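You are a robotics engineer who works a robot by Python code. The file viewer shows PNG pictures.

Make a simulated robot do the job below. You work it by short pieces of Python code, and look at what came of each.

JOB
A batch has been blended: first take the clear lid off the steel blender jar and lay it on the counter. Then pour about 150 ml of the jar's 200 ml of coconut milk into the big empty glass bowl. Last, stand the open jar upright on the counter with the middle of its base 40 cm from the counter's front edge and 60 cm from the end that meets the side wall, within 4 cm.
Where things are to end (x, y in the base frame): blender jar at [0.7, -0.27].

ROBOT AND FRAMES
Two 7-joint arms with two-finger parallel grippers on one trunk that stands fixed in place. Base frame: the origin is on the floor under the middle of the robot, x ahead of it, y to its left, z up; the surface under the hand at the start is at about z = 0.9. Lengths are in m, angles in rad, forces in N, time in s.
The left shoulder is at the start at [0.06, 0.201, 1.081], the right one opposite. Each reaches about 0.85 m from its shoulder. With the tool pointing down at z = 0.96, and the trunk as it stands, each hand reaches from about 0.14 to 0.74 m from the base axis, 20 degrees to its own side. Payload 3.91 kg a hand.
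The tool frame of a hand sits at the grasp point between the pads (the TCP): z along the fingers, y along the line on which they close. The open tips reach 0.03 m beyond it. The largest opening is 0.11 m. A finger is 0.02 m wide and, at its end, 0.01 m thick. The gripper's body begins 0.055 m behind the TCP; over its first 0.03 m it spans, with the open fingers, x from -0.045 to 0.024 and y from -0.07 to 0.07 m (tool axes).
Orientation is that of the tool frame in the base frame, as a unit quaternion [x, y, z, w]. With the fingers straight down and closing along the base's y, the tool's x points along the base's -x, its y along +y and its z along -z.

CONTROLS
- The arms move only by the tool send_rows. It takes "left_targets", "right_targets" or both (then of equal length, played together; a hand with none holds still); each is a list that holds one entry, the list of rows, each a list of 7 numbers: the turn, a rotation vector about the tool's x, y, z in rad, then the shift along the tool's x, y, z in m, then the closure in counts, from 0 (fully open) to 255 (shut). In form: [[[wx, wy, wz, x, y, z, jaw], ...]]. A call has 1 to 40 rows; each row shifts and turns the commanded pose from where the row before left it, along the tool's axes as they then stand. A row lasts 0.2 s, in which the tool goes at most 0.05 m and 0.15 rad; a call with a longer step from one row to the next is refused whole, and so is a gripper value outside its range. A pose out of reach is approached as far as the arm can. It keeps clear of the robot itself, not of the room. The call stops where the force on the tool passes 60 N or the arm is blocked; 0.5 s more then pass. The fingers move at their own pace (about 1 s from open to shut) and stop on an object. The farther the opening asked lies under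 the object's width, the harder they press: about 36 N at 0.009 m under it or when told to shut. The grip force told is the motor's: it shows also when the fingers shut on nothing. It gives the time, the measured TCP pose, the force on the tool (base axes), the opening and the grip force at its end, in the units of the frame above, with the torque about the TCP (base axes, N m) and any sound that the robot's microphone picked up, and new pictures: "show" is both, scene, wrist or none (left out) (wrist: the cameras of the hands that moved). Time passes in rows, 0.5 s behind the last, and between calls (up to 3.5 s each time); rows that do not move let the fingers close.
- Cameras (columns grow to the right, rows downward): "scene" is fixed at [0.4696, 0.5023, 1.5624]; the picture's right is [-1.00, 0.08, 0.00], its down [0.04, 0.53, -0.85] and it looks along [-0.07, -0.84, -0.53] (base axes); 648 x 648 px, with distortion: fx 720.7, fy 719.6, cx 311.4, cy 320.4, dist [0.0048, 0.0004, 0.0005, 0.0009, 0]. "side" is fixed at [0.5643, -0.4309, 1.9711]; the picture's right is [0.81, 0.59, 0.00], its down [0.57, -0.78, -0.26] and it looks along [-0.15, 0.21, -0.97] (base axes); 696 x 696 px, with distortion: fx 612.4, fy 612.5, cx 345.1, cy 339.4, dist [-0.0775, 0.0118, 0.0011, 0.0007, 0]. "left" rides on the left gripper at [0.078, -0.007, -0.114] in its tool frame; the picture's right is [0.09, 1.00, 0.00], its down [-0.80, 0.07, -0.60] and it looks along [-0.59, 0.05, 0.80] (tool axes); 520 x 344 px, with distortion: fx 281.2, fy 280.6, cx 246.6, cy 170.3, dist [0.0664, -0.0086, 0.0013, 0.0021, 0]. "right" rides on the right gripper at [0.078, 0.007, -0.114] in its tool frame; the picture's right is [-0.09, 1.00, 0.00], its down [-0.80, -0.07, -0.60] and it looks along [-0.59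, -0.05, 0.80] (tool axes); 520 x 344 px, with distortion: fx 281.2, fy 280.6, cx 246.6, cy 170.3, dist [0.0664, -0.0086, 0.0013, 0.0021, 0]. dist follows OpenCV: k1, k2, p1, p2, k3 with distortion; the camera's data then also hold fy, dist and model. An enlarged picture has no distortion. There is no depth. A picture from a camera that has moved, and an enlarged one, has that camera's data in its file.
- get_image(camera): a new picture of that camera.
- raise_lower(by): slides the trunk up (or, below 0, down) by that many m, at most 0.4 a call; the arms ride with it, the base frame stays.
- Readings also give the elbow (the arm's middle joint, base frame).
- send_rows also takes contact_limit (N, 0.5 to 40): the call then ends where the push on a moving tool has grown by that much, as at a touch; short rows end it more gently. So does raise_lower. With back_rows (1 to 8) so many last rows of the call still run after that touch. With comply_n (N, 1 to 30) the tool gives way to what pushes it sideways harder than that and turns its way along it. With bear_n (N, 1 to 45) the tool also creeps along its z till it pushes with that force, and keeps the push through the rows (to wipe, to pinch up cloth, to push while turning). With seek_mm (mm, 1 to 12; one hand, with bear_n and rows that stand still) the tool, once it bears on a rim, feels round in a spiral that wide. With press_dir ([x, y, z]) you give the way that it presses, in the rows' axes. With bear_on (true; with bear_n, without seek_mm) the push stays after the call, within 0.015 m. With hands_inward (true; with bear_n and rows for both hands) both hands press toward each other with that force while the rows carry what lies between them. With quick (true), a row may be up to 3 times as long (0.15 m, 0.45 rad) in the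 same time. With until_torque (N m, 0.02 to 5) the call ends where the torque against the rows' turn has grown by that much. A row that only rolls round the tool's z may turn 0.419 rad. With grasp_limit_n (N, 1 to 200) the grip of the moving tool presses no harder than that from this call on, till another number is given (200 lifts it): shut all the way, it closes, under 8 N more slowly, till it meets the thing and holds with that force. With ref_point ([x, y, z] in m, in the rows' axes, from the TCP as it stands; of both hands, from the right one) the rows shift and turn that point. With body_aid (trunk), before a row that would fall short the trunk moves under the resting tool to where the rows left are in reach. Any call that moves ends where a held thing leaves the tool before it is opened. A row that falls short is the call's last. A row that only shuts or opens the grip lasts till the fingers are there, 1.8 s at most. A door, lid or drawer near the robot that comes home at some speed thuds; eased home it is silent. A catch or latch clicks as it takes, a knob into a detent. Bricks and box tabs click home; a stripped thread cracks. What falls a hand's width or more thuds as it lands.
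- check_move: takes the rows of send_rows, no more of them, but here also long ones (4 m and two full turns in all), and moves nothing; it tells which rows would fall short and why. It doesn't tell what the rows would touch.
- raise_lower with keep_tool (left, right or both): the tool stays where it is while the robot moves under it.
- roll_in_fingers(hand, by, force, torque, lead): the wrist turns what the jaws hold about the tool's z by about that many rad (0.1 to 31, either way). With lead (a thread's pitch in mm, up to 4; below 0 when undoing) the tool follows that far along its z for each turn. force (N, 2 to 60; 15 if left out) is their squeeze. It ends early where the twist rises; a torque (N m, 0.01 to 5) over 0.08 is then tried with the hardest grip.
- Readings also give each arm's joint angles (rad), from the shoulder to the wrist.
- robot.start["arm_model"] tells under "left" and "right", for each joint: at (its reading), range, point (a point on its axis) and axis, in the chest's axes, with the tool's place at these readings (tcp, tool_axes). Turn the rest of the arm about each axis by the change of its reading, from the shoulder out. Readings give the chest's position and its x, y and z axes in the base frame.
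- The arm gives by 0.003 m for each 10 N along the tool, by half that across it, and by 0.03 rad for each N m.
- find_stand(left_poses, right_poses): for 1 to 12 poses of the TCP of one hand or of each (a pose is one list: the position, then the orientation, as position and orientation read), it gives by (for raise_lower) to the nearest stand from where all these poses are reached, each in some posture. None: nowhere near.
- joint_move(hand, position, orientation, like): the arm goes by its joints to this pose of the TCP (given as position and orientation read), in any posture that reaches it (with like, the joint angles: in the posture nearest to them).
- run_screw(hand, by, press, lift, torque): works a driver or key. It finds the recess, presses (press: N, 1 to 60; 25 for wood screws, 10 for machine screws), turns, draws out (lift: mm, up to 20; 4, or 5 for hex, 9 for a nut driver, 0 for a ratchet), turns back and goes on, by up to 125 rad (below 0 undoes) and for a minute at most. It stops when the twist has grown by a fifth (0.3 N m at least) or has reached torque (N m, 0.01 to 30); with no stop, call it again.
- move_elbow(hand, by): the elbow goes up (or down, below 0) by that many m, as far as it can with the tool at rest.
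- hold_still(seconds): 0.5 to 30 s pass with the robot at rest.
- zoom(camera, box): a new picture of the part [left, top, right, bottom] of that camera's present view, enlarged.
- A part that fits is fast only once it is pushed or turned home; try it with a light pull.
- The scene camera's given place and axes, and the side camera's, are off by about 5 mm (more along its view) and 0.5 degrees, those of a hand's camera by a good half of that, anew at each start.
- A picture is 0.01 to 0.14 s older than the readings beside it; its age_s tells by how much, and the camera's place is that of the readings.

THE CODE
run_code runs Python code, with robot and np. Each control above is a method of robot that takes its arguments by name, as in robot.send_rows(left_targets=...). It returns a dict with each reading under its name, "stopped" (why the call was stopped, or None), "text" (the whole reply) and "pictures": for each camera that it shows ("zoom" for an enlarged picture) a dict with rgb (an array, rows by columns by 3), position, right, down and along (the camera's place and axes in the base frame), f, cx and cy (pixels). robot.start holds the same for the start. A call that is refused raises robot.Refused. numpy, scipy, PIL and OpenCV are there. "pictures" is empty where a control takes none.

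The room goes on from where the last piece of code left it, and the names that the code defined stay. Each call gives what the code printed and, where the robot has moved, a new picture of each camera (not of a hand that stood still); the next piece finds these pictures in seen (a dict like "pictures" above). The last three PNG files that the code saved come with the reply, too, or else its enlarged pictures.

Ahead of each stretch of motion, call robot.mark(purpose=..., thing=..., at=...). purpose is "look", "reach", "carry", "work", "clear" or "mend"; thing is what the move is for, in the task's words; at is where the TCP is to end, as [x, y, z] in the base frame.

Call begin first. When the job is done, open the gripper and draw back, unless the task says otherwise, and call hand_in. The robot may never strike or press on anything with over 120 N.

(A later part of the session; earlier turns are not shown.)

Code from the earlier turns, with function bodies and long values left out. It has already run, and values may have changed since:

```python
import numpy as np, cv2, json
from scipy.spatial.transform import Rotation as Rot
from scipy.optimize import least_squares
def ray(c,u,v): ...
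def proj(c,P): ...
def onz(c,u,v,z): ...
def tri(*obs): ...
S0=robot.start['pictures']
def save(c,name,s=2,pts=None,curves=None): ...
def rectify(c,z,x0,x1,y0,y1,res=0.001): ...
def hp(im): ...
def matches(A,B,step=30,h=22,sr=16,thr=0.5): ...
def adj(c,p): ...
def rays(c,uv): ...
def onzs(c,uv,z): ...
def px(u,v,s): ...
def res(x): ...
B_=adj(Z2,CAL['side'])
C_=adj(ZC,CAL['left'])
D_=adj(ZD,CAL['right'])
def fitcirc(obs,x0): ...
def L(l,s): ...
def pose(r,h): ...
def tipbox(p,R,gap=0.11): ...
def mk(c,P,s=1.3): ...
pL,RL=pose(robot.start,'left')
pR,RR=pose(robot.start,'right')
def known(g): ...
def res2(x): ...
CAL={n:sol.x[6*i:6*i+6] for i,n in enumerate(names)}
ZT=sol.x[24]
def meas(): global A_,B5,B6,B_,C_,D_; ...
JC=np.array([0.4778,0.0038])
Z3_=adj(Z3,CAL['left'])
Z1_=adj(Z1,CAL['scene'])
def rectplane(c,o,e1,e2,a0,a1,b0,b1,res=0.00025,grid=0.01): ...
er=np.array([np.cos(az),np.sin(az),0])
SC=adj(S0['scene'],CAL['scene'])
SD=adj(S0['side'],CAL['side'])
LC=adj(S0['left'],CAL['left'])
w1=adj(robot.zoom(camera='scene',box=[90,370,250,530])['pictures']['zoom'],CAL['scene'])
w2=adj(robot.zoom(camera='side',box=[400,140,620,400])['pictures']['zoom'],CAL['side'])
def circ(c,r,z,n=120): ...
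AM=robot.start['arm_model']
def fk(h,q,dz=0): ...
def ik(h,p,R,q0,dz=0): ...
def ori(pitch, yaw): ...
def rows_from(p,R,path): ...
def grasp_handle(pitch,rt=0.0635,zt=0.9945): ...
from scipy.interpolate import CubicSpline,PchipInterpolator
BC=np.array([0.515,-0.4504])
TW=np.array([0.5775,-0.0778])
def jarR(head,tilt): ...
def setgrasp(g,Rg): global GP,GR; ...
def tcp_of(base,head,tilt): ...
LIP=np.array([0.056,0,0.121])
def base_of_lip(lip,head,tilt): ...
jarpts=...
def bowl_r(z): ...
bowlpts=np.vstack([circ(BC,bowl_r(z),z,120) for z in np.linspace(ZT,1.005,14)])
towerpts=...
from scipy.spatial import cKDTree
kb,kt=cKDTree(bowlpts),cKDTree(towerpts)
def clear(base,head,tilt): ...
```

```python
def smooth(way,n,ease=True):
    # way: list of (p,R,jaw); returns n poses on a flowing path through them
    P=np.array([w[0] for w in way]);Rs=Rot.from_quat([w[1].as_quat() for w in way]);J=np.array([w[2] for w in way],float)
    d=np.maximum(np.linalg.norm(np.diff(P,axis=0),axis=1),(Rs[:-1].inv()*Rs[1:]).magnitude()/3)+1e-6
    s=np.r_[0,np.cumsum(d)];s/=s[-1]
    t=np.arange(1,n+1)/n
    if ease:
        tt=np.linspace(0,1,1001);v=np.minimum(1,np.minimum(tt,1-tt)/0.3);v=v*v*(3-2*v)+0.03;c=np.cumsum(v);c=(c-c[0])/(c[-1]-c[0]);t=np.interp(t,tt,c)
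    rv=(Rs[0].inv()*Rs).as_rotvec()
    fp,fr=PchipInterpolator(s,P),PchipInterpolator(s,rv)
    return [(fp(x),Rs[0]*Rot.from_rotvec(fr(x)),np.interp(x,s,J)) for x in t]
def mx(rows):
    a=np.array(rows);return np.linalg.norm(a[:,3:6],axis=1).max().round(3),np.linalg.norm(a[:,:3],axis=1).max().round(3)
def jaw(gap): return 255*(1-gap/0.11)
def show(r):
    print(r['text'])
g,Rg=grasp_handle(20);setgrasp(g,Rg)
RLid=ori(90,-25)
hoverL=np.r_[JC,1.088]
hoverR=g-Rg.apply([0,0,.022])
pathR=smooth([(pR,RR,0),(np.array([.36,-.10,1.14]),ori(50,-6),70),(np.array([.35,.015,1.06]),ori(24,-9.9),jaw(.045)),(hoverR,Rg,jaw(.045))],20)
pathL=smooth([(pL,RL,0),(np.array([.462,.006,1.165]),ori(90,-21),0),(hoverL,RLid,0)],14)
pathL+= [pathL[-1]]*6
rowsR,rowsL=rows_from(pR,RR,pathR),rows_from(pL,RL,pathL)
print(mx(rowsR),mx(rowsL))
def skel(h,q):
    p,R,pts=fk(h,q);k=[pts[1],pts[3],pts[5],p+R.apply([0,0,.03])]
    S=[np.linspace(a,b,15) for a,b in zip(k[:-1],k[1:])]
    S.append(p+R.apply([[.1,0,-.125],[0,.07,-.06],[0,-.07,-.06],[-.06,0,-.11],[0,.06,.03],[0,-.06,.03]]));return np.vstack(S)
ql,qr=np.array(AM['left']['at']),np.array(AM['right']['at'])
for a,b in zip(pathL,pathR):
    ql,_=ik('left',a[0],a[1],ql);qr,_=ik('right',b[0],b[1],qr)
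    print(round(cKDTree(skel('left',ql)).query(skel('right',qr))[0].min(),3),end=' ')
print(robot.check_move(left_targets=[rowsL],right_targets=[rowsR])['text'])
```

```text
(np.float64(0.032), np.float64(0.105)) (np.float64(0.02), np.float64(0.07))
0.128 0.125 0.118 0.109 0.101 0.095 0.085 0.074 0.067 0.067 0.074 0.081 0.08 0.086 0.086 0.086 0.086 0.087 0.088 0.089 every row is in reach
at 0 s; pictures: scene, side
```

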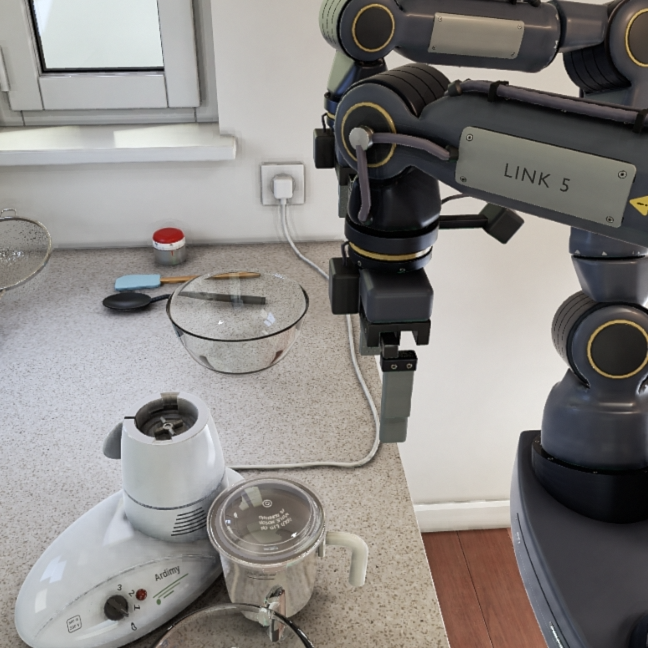

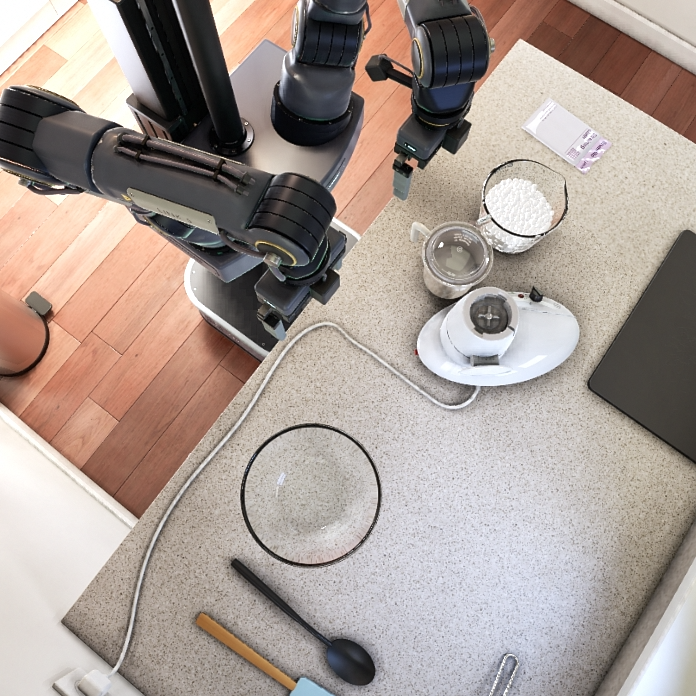

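```python
lab=['upper']*15+['fore']*15+['hand%d'%i for i in range(15)]+['cam','b+','b-','box','f+','f-']
rad=np.array([.055]*15+[.055]*15+[.055]*8+[.04]*2+[.012]*5+[.025,.025,.025,.02,.012,.012])
def spacing(pathL,pathR,ql,qr):
    out=[]
    for a,b in zip(pathL,pathR):
        ql,_=ik('left',a[0],a[1],ql);qr,_=ik('right',b[0],b[1],qr)
        D=np.linalg.norm(skel('left',ql)[:,None]-skel('right',qr)[None],axis=2)-rad[:,None]-rad[None]
        i,j=np.unravel_index(D.argmin(),D.shape);out.append((round(float(D.min()),3),lab[i],lab[j]))
    return out
q0L,q0R=np.array(AM['left']['at']),np.array(AM['right']['at'])
print(spacing(pathL,pathR,q0L,q0R))
RLid=ori(90,-40)
pathR=smooth([(pR,RR,0),(np.array([.36,-.15,1.125]),ori(50,-6),70),(np.array([.345,.005,1.05]),ori(23,-9.9),jaw(.045)),(hoverR,Rg,jaw(.045))],21)
pathL=smooth([(pL,RL,0),(np.array([.462,.01,1.165]),ori(90,-35),0),(hoverL,RLid,0)],11)
pathL+= [pathL[-1]]*10
print(spacing(pathL,pathR,q0L,q0R))
rowsR,rowsL=rows_from(pR,RR,pathR),rows_from(pL,RL,pathL)
print(mx(rowsR),mx(rowsL))
print([ (b[0]+b[1].apply([0,0,.03])).round(3).tolist() for b in pathR[10:]])
```

```text
[(0.078, 'b-', 'b+'), (0.075, 'b-', 'b+'), (0.068, 'b-', 'b+'), (0.059, 'b-', 'b+'), (0.051, 'b-', 'b+'), (0.045, 'b-', 'b+'), (0.044, 'b-', 'b+'), (0.047, 'b-', 'b+'), (0.043, 'f-', 'f+'), (0.043, 'f-', 'f+'), (0.05, 'f-', 'f+'), (0.047, 'cam', 'b+'), (0.054, 'cam', 'b+'), (0.062, 'f-', 'hand14'), (0.051, 'upper', 'fore'), (0.049, 'upper', 'fore'), (0.054, 'upper', 'fore'), (0.059, 'upper', 'fore'), (0.062, 'upper', 'fore'), (0.063, 'upper', 'fore')]
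[(0.079, 'b-', 'b+'), (0.079, 'b-', 'b+'), (0.078, 'b-', 'b+'), (0.077, 'b-', 'b+'), (0.075, 'b-', 'b+'), (0.071, 'b-', 'b+'), (0.067, 'b-', 'b+'), (0.064, 'b-', 'b+'), (0.063, 'b-', 'f+'), (0.047, 'b-', 'f+'), (0.041, 'b-', 'f+'), (0.04, 'b-', 'f+'), (0.035, 'f-', 'f+'), (0.044, 'f-', 'hand14'), (0.043, 'f-', 'hand14'), (0.053, 'f-', 'hand14'), (0.057, 'f-', 'f-'), (0.054, 'f-', 'f-'), (0.053, 'f-', 'f-'), (0.054, 'f-', 'f-'), (0.054, 'f-', 'f-')]
(np.float64(0.035), np.float64(0.098)) (np.float64(0.034), np.float64(0.126))
[[0.379, -0.147, 1.099], [0.378, -0.123, 1.089], [0.377, -0.092, 1.079], [0.375, -0.06, 1.069], [0.373, -0.03, 1.058], [0.372, -0.007, 1.045], [0.374, 0.005, 1.031], [0.384, 0.013, 1.017], [0.391, 0.016, 1.008], [0.394, 0.018, 1.003], [0.395, 0.018, 1.002]]
at 0 s; pictures: none, as the robot has not moved
```

```python
RLid=ori(90,-33)
pathL=smooth([(pL,RL,0),(np.array([.462,.012,1.165]),ori(90,-28),0),(hoverL,RLid,0)],12)
pathL+= [pathL[-1]]*9
rowsL=rows_from(pL,RL,pathL)
print(min(spacing(pathL,pathR,q0L,q0R)))
robot.mark(purpose='reach',thing='steel blender jar (handle) and its clear lid',at=hoverR.round(3).tolist())
r=robot.send_rows(left_targets=[rowsL],right_targets=[rowsR]);show(r)
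print(hoverR,Rg.as_quat(),hoverL,RLid.as_quat())
```

```text
(0.041, 'f-', 'f+')
time: 5.5
left_position: [0.4762, 0.0044, 1.0884]
left_orientation: [0.283, 0.959, 0.002, 0.001]
left_force: [0.4, 0.1, 0.8]
left_ft_torque: [0.04, 0.0, 0.0]
left_finger_gap: 0.11
left_finger_force: 0.0
left_joint angles: [-0.611, 0.658, -0.082, 1.36, -0.26, 1.316, 0.056]
left_elbow: [0.2308, 0.1813, 1.3733]
right_position: [0.3643, 0.0251, 1.0132]
right_orientation: [0.072, 0.815, -0.05, 0.573]
right_force: [0.4, 0.4, 0.4]
right_ft_torque: [-0.04, 0.06, -0.01]
right_finger_gap: 0.045
right_finger_force: 0.0
right_joint angles: [-0.602, 0.979, 0.599, 2.246, -1.89, 1.768, 2.627]
right_elbow: [0.2902, -0.1191, 1.3129]
left joints allow a turn about the tool's z of: [3.316, -3.491]
right joints allow a turn about the tool's z of: [0.349, -5.76]
trunk travel left (down, up): [-0.525, 0.065]
chest position: [0.001, -0.0002, 1.0812]
chest axes: [[1.0, 0.0, -0.0018], [0.0, 1.0, -0.0002], [0.0018, 0.0002, 1.0]]
[0.36710939 0.02311996 1.01228505] [ 0.07068165  0.81609692 -0.04949183  0.57143721] [0.4778 0.0038 1.088 ] [ 2.84015345e-01  9.58819735e-01 -1.73909241e-17  5.87107760e-17]
at 5 s; pictures: scene, right, left, side
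```

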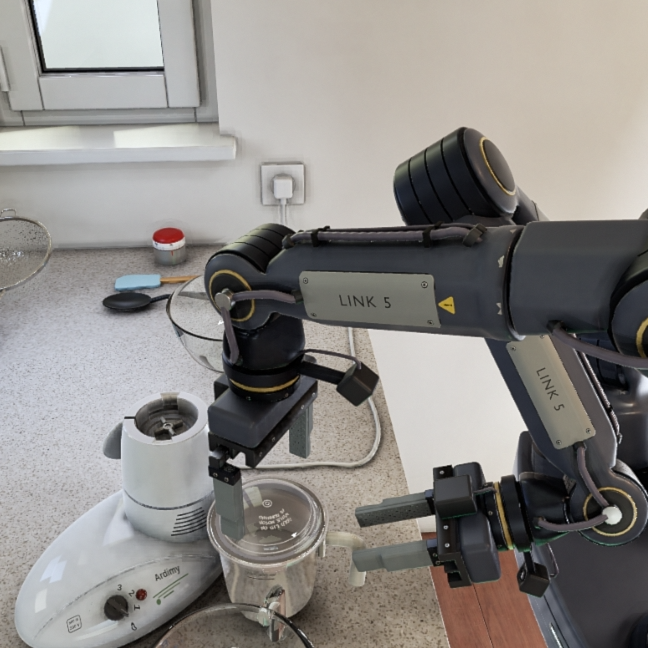

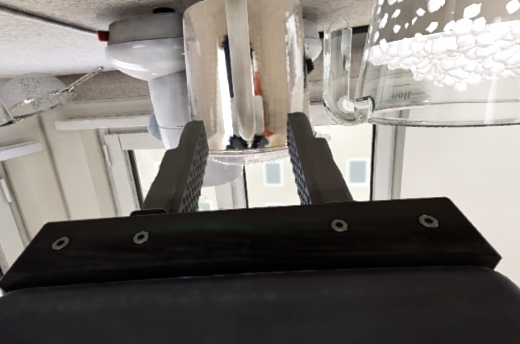

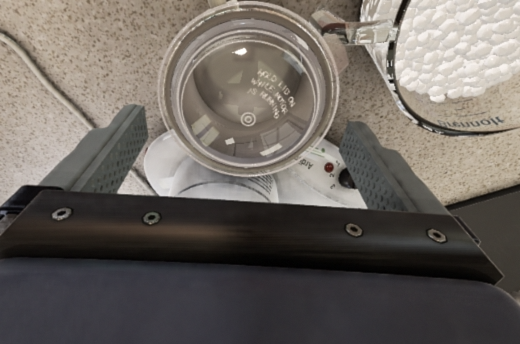

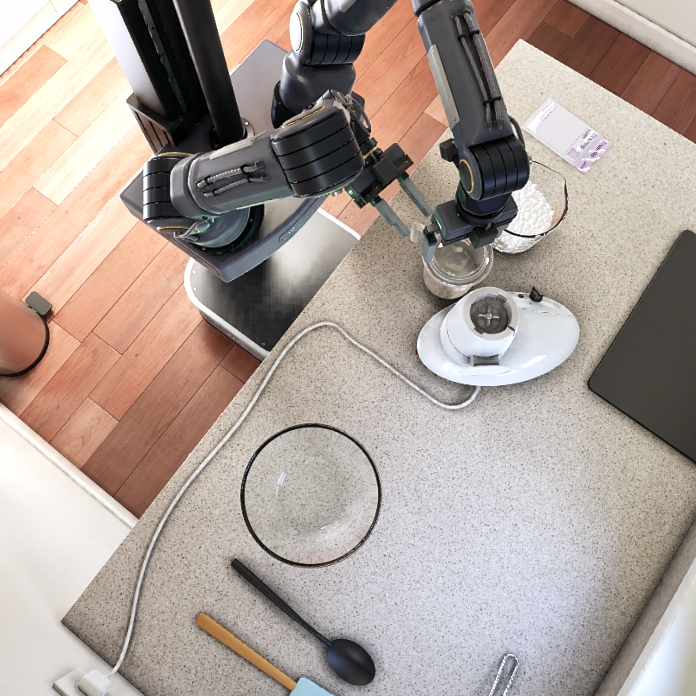

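```python
def integ(p,R,rows,mode):
    for w in rows:
        d=Rot.from_rotvec(w[:3])
        p=p+(R*Rot.from_rotvec(np.array(w[:3])*mode)).apply(w[3:6]);R=R*d
    return p
print([integ(pR,RR,rowsR,m).round(4) for m in(0,.5,1)],[integ(pL,RL,rowsL,m).round(4) for m in(0,.5,1)])
R0={'left':RL,'right':RR}
def cal(c,n,r=None):
    if n in('scene','side'): return adj(c,CAL[n])
    D=pose(r,n)[1]*R0[n].inv()
    return adj(c,np.r_[D.apply(CAL[n][:3]),D.apply(CAL[n][3:])])
def zm(n,box,r=None): return cal(robot.zoom(camera=n,box=box)['pictures']['zoom'],n,r)
r1=r
e1=zm('left',[140,0,370,185],r);e2=zm('right',[160,0,340,200],r)
hl=np.array([np.r_[JC,0]+er*a+[0,0,z] for a,z in list(zip(np.linspace(.056,.08,8),[1.002]*8))+[(.086,1.0),(.09,.996)]+list(zip(np.linspace(.092,.09,15),np.linspace(.99,.937,15)))])
save(e1,'a.png',2.2,curves=[circ(JC,.06,1.0235),circ(JC,.0421,1.0338),circ(JC,.0458,1.0273),np.array([[*JC,1.0439]])])
save(e2,'b.png',2.2,curves=[circ(JC,.06,1.0235),hl,circ(JC,.045,.925),circ(JC,.034,ZT)])
print(tri((e1,*px(0,0,1)),(e1,1,1)) if 0 else '')
```

```text
[array([0.3671, 0.0231, 1.0123]), array([0.3764, 0.0225, 1.0104]), array([0.3857, 0.0218, 1.0088])] [array([0.4778, 0.0038, 1.088 ]), array([4.774e-01, 3.000e-04, 1.088e+00]), array([ 0.4769, -0.0032,  1.088 ])]
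at 5 s; pictures: a.png, b.png
```

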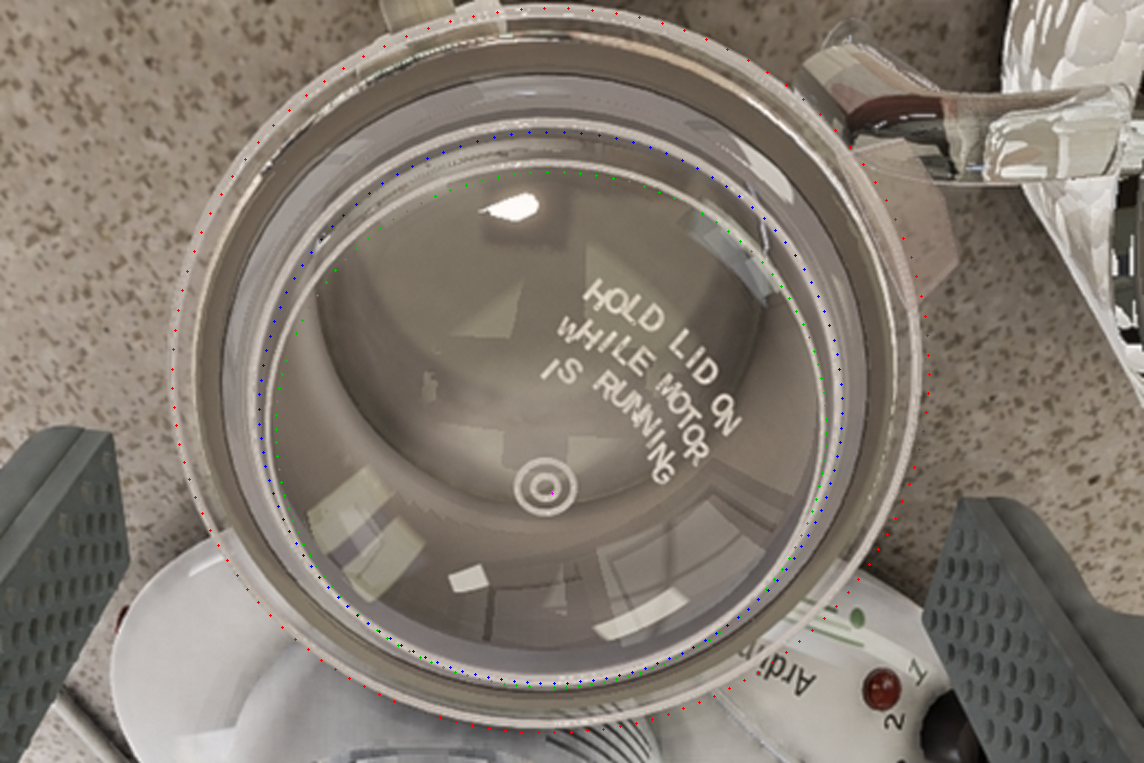

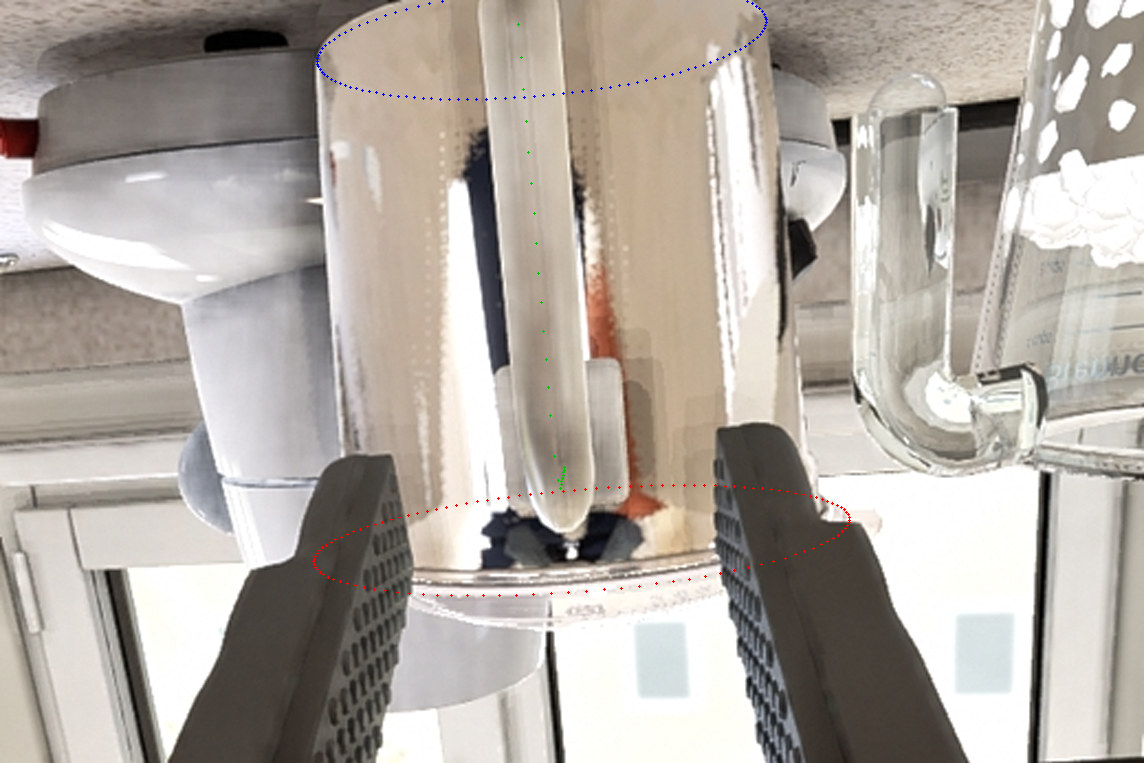

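```python
e3=zm('right',[195,115,315,185],r)
prof=[]
for z,rr in[(1.0235,.06),(1.0273,.0458),(1.0338,.0421)]: prof.append(circ(JC,rr,z,90))
save(e3,'a.png',2.4)
save(e3,'b.png',2.4,curves=prof)
def relogo():
    e=least_squares(lambda x:np.concatenate([proj(e1,x)[0]-px(545,487,2.2),(proj(C_,x)[0]-px(504,444,2)),(proj(D_,x)[0]-px(764,450,2))*.5]),[.478,.004,1.044]);print(e.x.round(4),e.fun.round(1))
relogo()
print(fitcirc([(e1,L([(177,380),(545,4),(921,380),(545,727),(280,115),(815,115),(250,585),(850,585)],2.2)),(C_,L([(173,355),(520,61),(520,651),(846,380)],2)),(D_,L([(830,109),(600,642),(393,480),(1036,250)],2))],[.478,.005,1.01,.06]))
print(fitcirc([(e1,L([(253,400),(545,123),(833,400),(545,683)],2.2)),(C_,L([(510,148),(252,370),(765,370),(350,193),(680,205)],2)),(D_,L([(800,189),(474,470),(600,273)],2))],[.478,.005,1.02,.045]))
print(fitcirc([(e1,L([(270,420),(545,162),(820,420)],2.2)),(C_,L([(510,189),(267,390),(749,400),(350,232),(680,255)],2)),(D_,L([(800,222),(509,480),(600,320)],2))],[.478,.005,1.03,.045]))
```

```text
[0.4766 0.0037 1.045 ] [ 1.   1.6 -0.6 -1.5  0.9 -1.1]
(array([0.4778, 0.0039, 1.0233, 0.0598]), 0.00058)
(array([0.4768, 0.0036, 1.028 , 0.0456]), 0.00056)
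(array([0.4769, 0.0038, 1.0341, 0.0419]), 0.00042)
at 5 s; pictures: a.png, b.png
```

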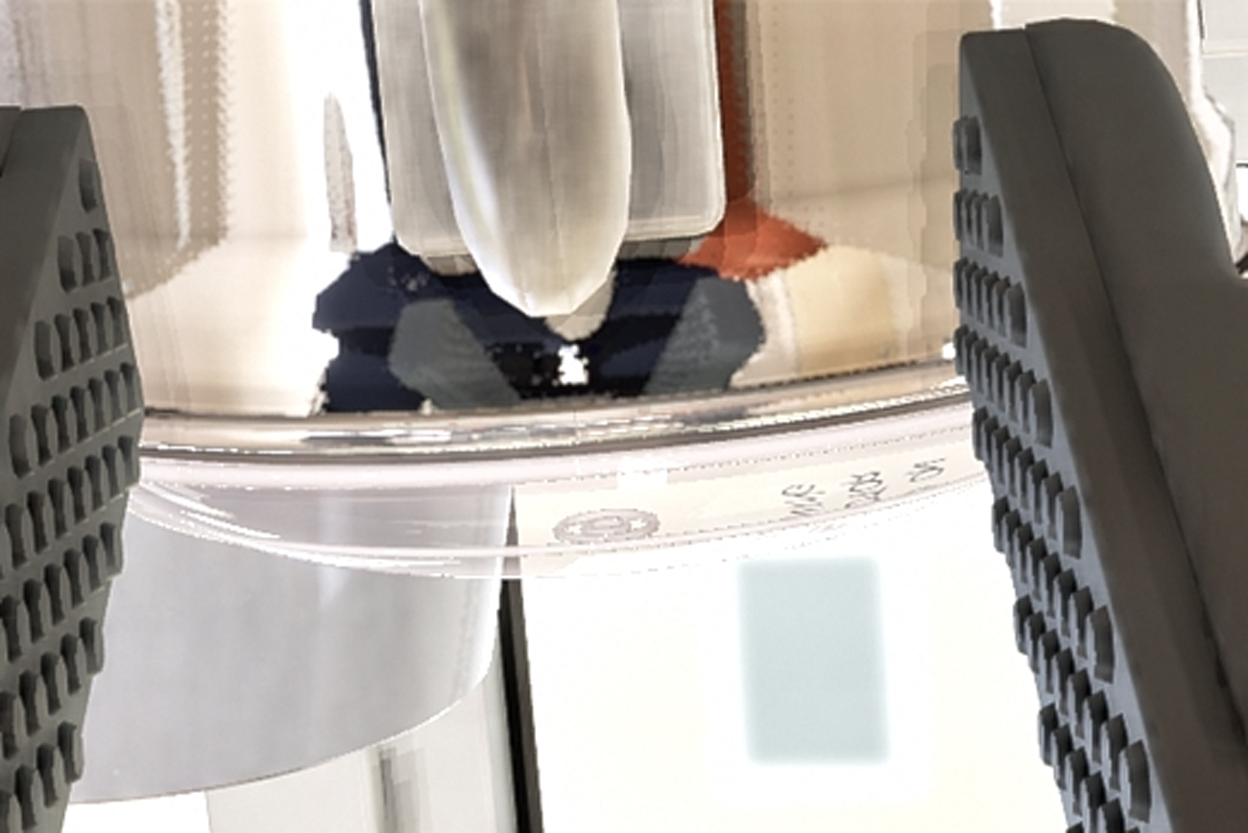

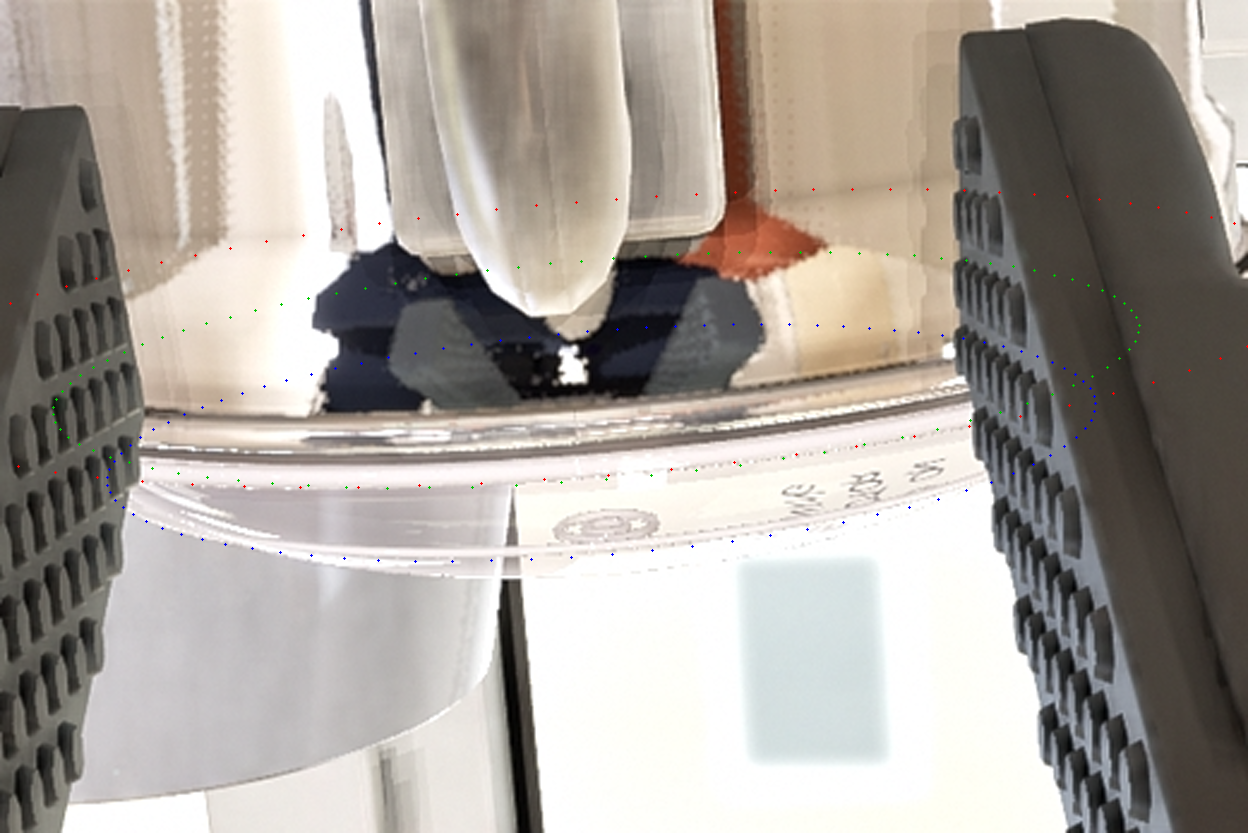

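```python
JC=np.array([0.4773,0.0038])
g,Rg=grasp_handle(20,rt=0.063,zt=0.9945)
p,R=pose(r,'right')
path=smooth([(p,R,jaw(.045)),(g,Rg,jaw(.022))],5)
rows=rows_from(p,R,path)+[[0,0,0,0,0,0,255]]
robot.mark(purpose='reach',thing='steel blender jar (handle)',at=g.round(3).tolist())
r=robot.send_rows(right_targets=[rows]);show(r);print(g)
e=zm('scene',[270,470,430,630]);save(e,'a.png',1.4)
```

```text
time: 7.6
left_position: [0.4764, 0.0049, 1.0886]
left_orientation: [0.283, 0.959, 0.001, 0.001]
left_force: [0.2, 0.5, 0.2]
left_ft_torque: [0.0, -0.03, -0.01]
left_finger_gap: 0.11
left_finger_force: 0.0
left_joint angles: [-0.611, 0.658, -0.082, 1.36, -0.26, 1.316, 0.054]
left_elbow: [0.2308, 0.1813, 1.3733]
right_position: [0.3884, 0.0184, 1.0033]
right_orientation: [0.066, 0.816, -0.048, 0.572]
right_force: [0.6, 1.1, 0.2]
right_ft_torque: [-0.01, -0.04, 0.1]
right_finger_gap: 0.0139
right_finger_force: 36.0
right_joint angles: [-0.548, 0.976, 0.55, 2.234, -1.977, 1.709, 2.597]
right_elbow: [0.2956, -0.1294, 1.3088]
right joints allow a turn about the tool's z of: [0.524, -5.76]
trunk travel left (down, up): [-0.525, 0.065]
chest position: [0.0012, -0.0001, 1.0812]
chest axes: [[1.0, 0.0001, -0.0019], [-0.0001, 1.0, -0.0003], [0.0019, 0.0003, 1.0]]
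[0.38746734 0.01947965 1.0047606 ]
at 8 s; pictures: scene, right, side, a.png
```

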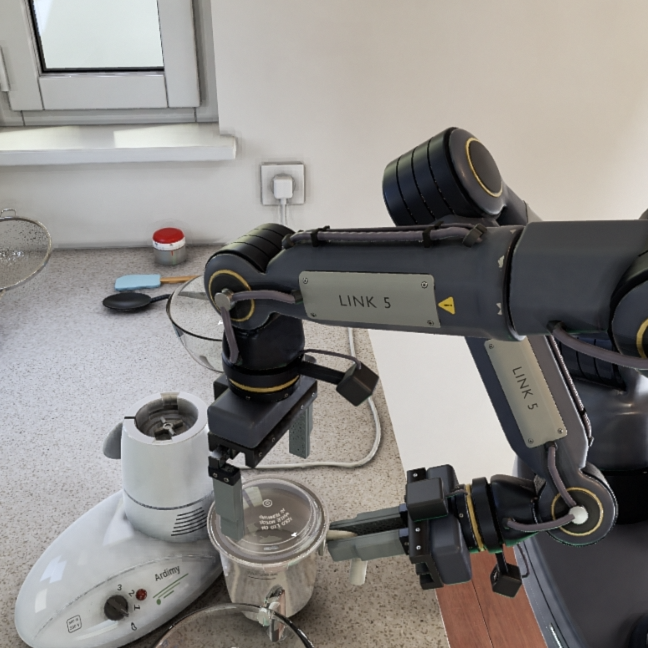

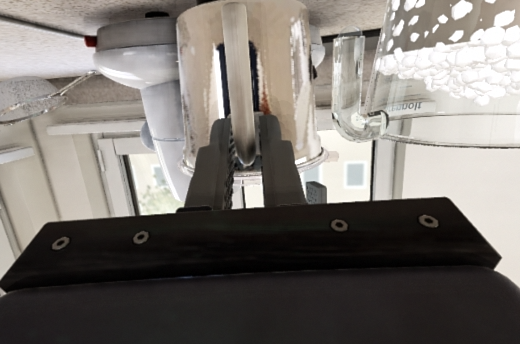

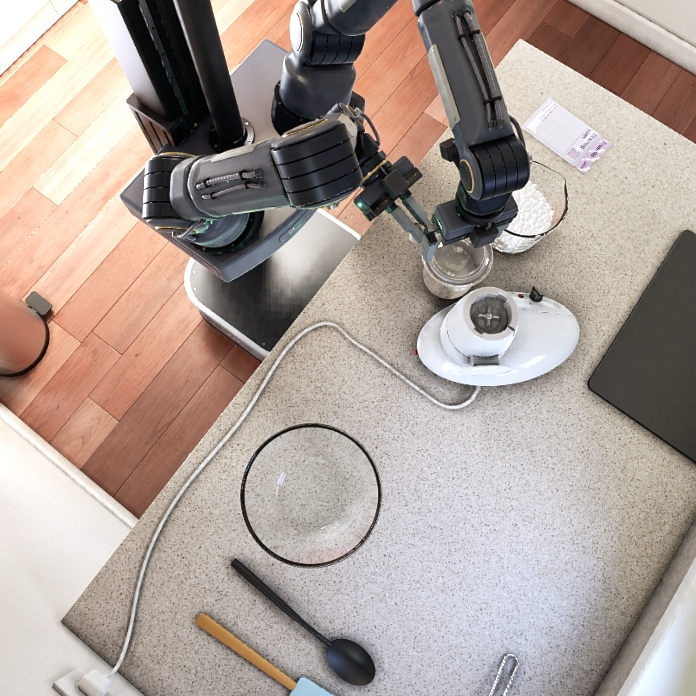

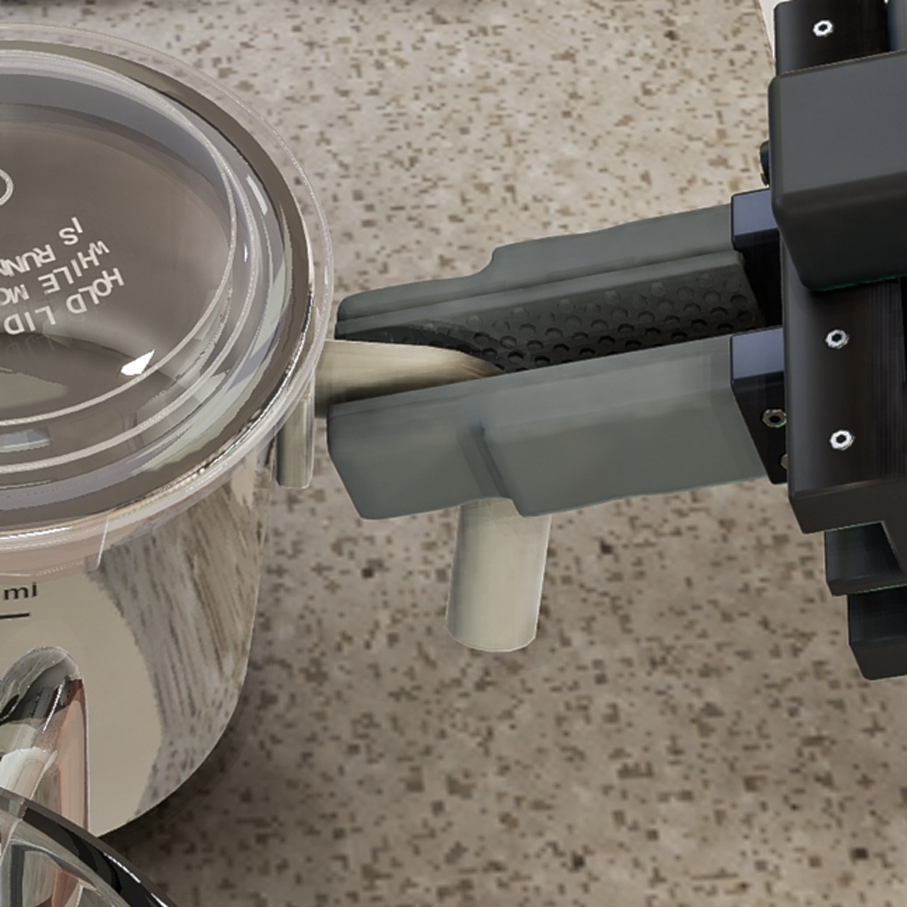

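```python
e4=zm('left',[140,0,370,185],r)
save(e4,'a.png',2.2,curves=[circ(JC,.06,1.0235),circ(JC,.0419,1.0341),circ(JC,.0456,1.028),np.array([[*JC,1.045]])])
a=cv2.cvtColor(e1['rgb'],cv2.COLOR_RGB2GRAY);b=cv2.cvtColor(e4['rgb'],cv2.COLOR_RGB2GRAY)
t=a[203:240,229:267];m=cv2.matchTemplate(b,t,cv2.TM_CCOEFF_NORMED);k=np.unravel_index(m.argmax(),m.shape);print(k,m.max())
u0,v0=px(545,487,2.2)
print(onz(e1,u0,v0,1.045),onz(e4,u0+k[1]-229,v0+k[0]-203,1.045))
```

```text
(np.int64(203), np.int64(226)) 0.9532043
[0.47593973 0.00367934 1.045     ] [0.47578403 0.00324532 1.045     ]
at 8 s; pictures: a.png
```

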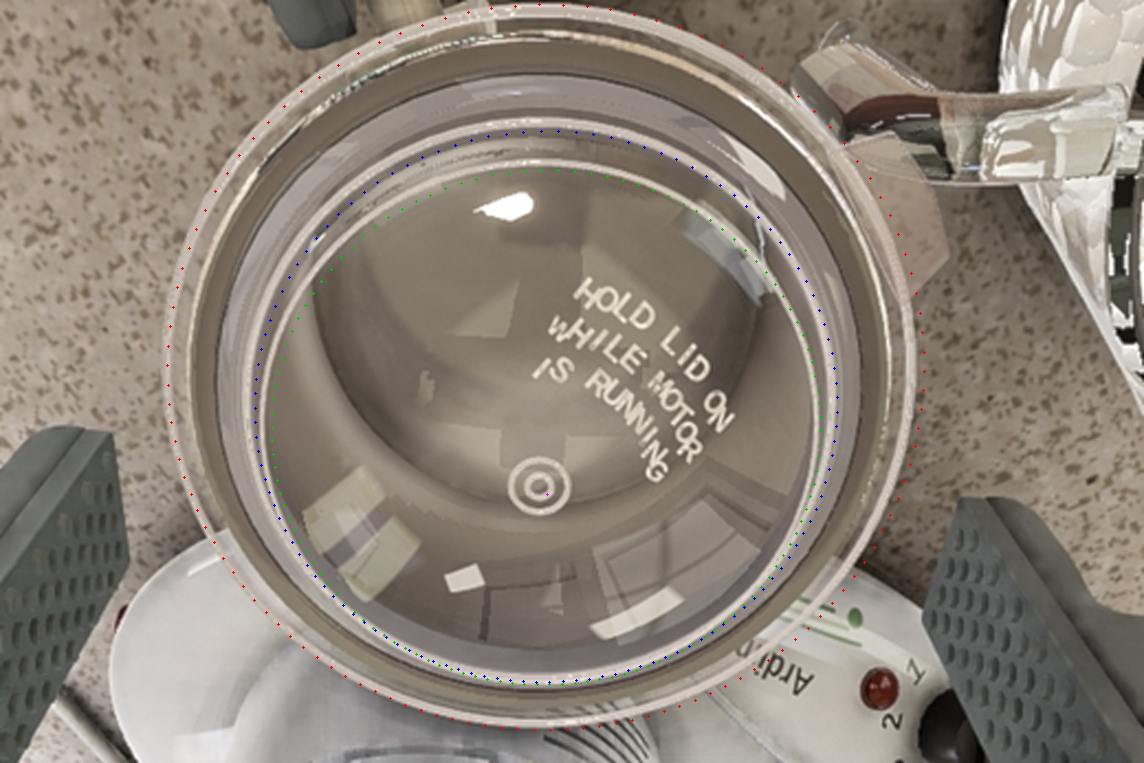

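```python
LCn=np.array([0.4763,0.0033])
p,R=pose(r,'left')
tgt=np.r_[LCn,1.0505]
zs=[1.082,1.075,1.068,1.063,1.059,1.057,1.0555,1.054,1.0525,1.051]
path=[(np.r_[p[:2]+(LCn-p[:2])*min(1,(i+1)/3),z],RLid,jaw(.104)) for i,z in enumerate(zs)]
robot.mark(purpose='reach',thing='clear lid',at=[0.476,0.003,1.054])
r=robot.send_rows(left_targets=[rows_from(p,R,path)],contact_limit=3);show(r)
e=zm('scene',[190,440,350,600]);save(e,'a.png',1.4)
```

```text
time: 10.2
left_position: [0.4765, 0.0031, 1.0567]
left_orientation: [0.283, 0.959, 0.0, 0.0]
left_force: [-1.2, -0.4, 0.2]
left_ft_torque: [0.02, 0.01, 0.02]
left_finger_gap: 0.1041
left_finger_force: 0.1
left_joint angles: [-0.595, 0.689, -0.086, 1.417, -0.265, 1.225, 0.063]
left_elbow: [0.2374, 0.1786, 1.3676]
right_position: [0.3883, 0.0183, 1.0033]
right_orientation: [0.066, 0.816, -0.047, 0.572]
right_force: [0.3, 1.0, 0.3]
right_ft_torque: [0.0, 0.0, -0.01]
right_finger_gap: 0.0139
right_finger_force: 35.7
right_joint angles: [-0.548, 0.976, 0.55, 2.234, -1.979, 1.707, 2.595]
right_elbow: [0.2956, -0.1294, 1.3088]
left joints allow a turn about the tool's z of: [3.491, -3.665]
trunk travel left (down, up): [-0.525, 0.065]
chest position: [0.0012, -0.0002, 1.0811]
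chest axes: [[1.0, -0.0001, -0.0019], [0.0001, 1.0, -0.0002], [0.0019, 0.0002, 1.0]]
stopped in row 9 (left hand): the force on the tool changed by as much as was asked; the commanded pose now lies on the row's line, as far along as the tool got
at 10 s; pictures: scene, left, side, a.png
```

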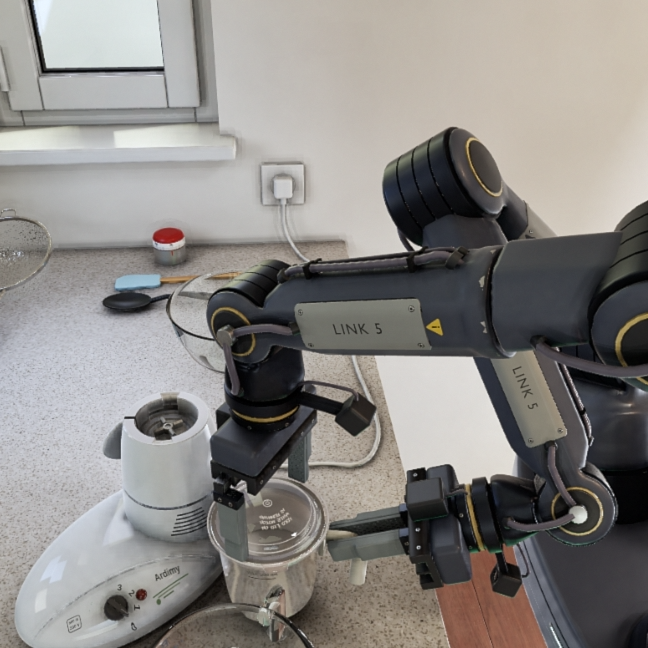

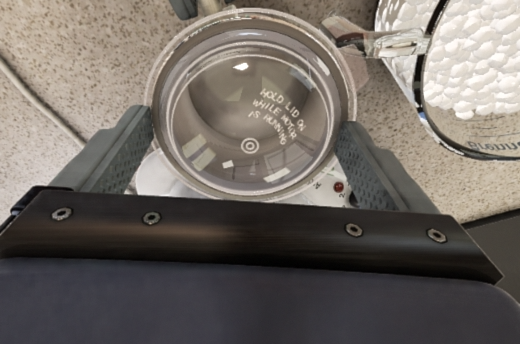

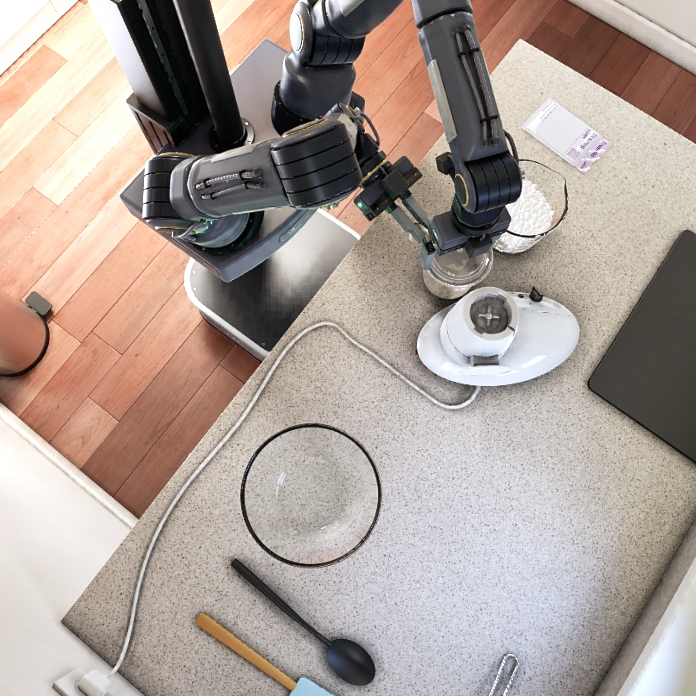

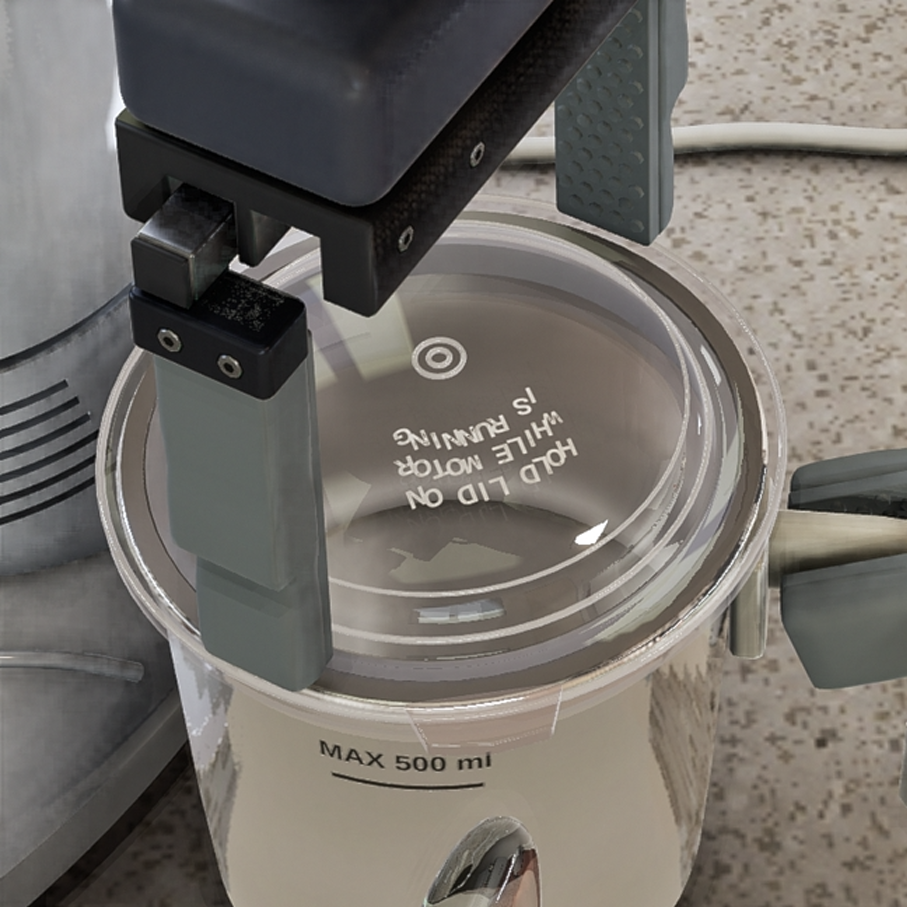

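```python
r=robot.send_rows(left_targets=[[[0,0,0,0,0,0,255]]],grasp_limit_n=25);show(r)
e=zm('scene',[190,440,350,600]);save(e,'a.png',1.4)
```

```text
time: 11.7
left_position: [0.4771, 0.0033, 1.057]
left_orientation: [0.284, 0.959, -0.001, 0.001]
left_force: [3.2, 2.3, 3.2]
left_mean force: [1.09, 1.42, 1.09]
left_ft_torque: [-0.14, 0.07, -0.01]
left_finger_gap: 0.0904
left_finger_force: 19.4
left_joint angles: [-0.592, 0.688, -0.084, 1.417, -0.264, 1.225, 0.058]
left_elbow: [0.2393, 0.1799, 1.3668]
right_position: [0.3881, 0.018, 1.0033]
right_orientation: [0.069, 0.816, -0.047, 0.572]
right_force: [-1.9, -2.2, -0.1]
right_mean force: [-0.85, -1.24, -0.07]
right_ft_torque: [0.14, -0.09, -0.13]
right_finger_gap: 0.0139
right_finger_force: 35.5
right_joint angles: [-0.55, 0.977, 0.55, 2.234, -1.976, 1.71, 2.602]
right_elbow: [0.2956, -0.1294, 1.3088]
left joints allow a turn about the tool's z of: [3.491, -3.665]
trunk travel left (down, up): [-0.525, 0.065]
chest position: [0.0013, -0.0002, 1.0811]
chest axes: [[1.0, 0.0, -0.002], [0.0, 1.0, -0.0002], [0.002, 0.0002, 1.0]]
at 12 s; pictures: scene, left, side, a.png
```

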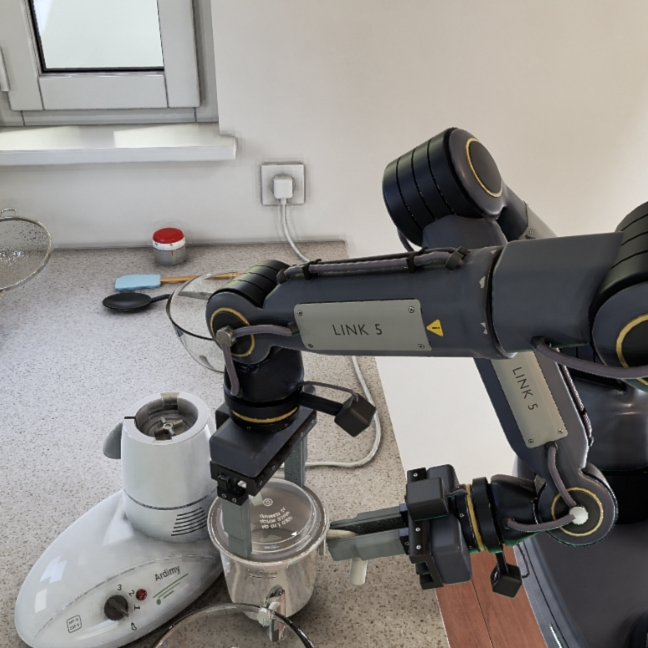

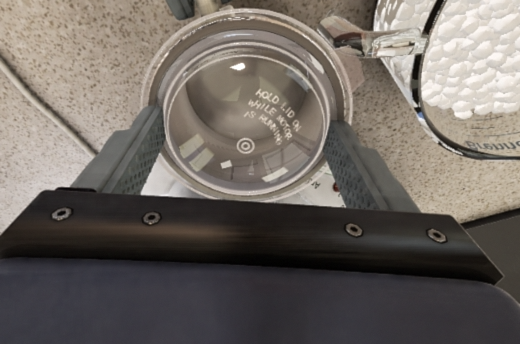

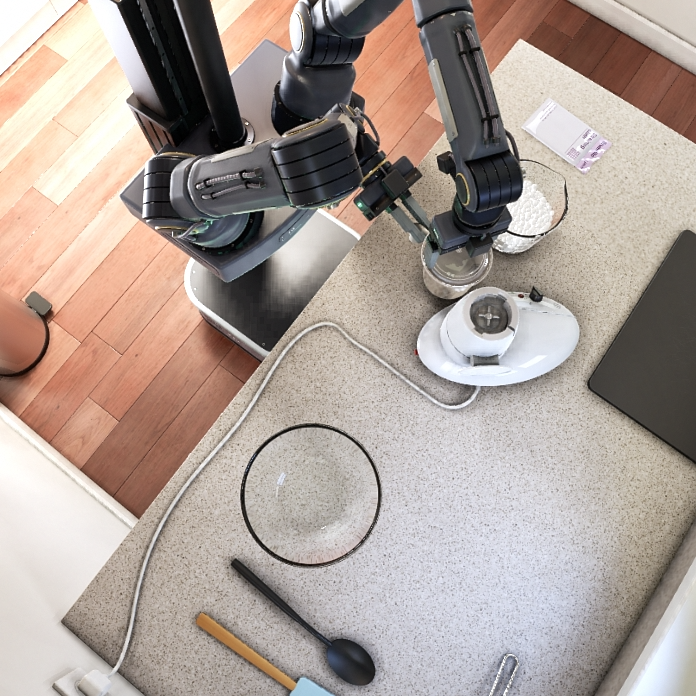

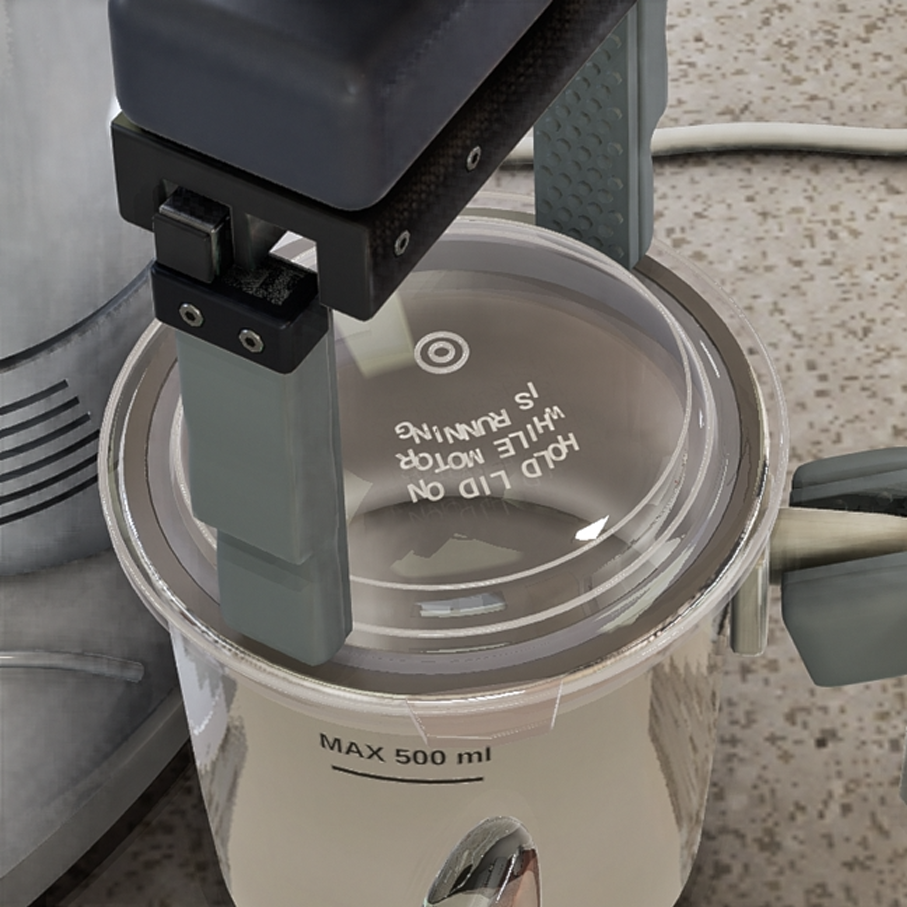

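```python
dz=[.001,.002,.002,.003,.003,.004,.004,.004,.003]
rows=[[0,0,0,0,0.0005 if i<2 else 0,-d,255] for i,d in enumerate(dz)]
robot.mark(purpose='work',thing='clear lid (take it off the jar)',at=[0.477,0.004,1.083])
r=robot.send_rows(left_targets=[rows],contact_limit=18);show(r)
e=zm('scene',[190,440,350,600]);save(e,'a.png',1.4)
```

```text
time: 13.5
left_position: [0.4773, 0.0047, 1.0684]
left_orientation: [0.285, 0.959, 0.002, 0.001]
left_force: [0.9, 2.6, 3.4]
left_ft_torque: [0.08, -0.03, -0.04]
left_finger_gap: 0.0601
left_finger_force: 2.3
left_joint angles: [-0.599, 0.677, -0.082, 1.395, -0.267, 1.262, 0.058]
left_elbow: [0.2339, 0.1794, 1.3658]
right_position: [0.3881, 0.0186, 1.0034]
right_orientation: [0.066, 0.817, -0.048, 0.571]
right_force: [-1.0, -0.5, -0.3]
right_ft_torque: [0.03, 0.1, -0.02]
right_finger_gap: 0.0139
right_finger_force: 35.9
right_joint angles: [-0.548, 0.976, 0.55, 2.234, -1.976, 1.707, 2.594]
right_elbow: [0.2956, -0.1294, 1.3088]
left joints allow a turn about the tool's z of: [3.491, -3.665]
trunk travel left (down, up): [-0.525, 0.065]
chest position: [0.0011, -0.0, 1.0812]
chest axes: [[1.0, 0.0, -0.0018], [0.0, 1.0, -0.0004], [0.0018, 0.0004, 1.0]]
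stopped in row 7 (left hand): the held thing left the tool; the commanded pose is now the measured one
at 14 s; pictures: scene, left, side, a.png
```

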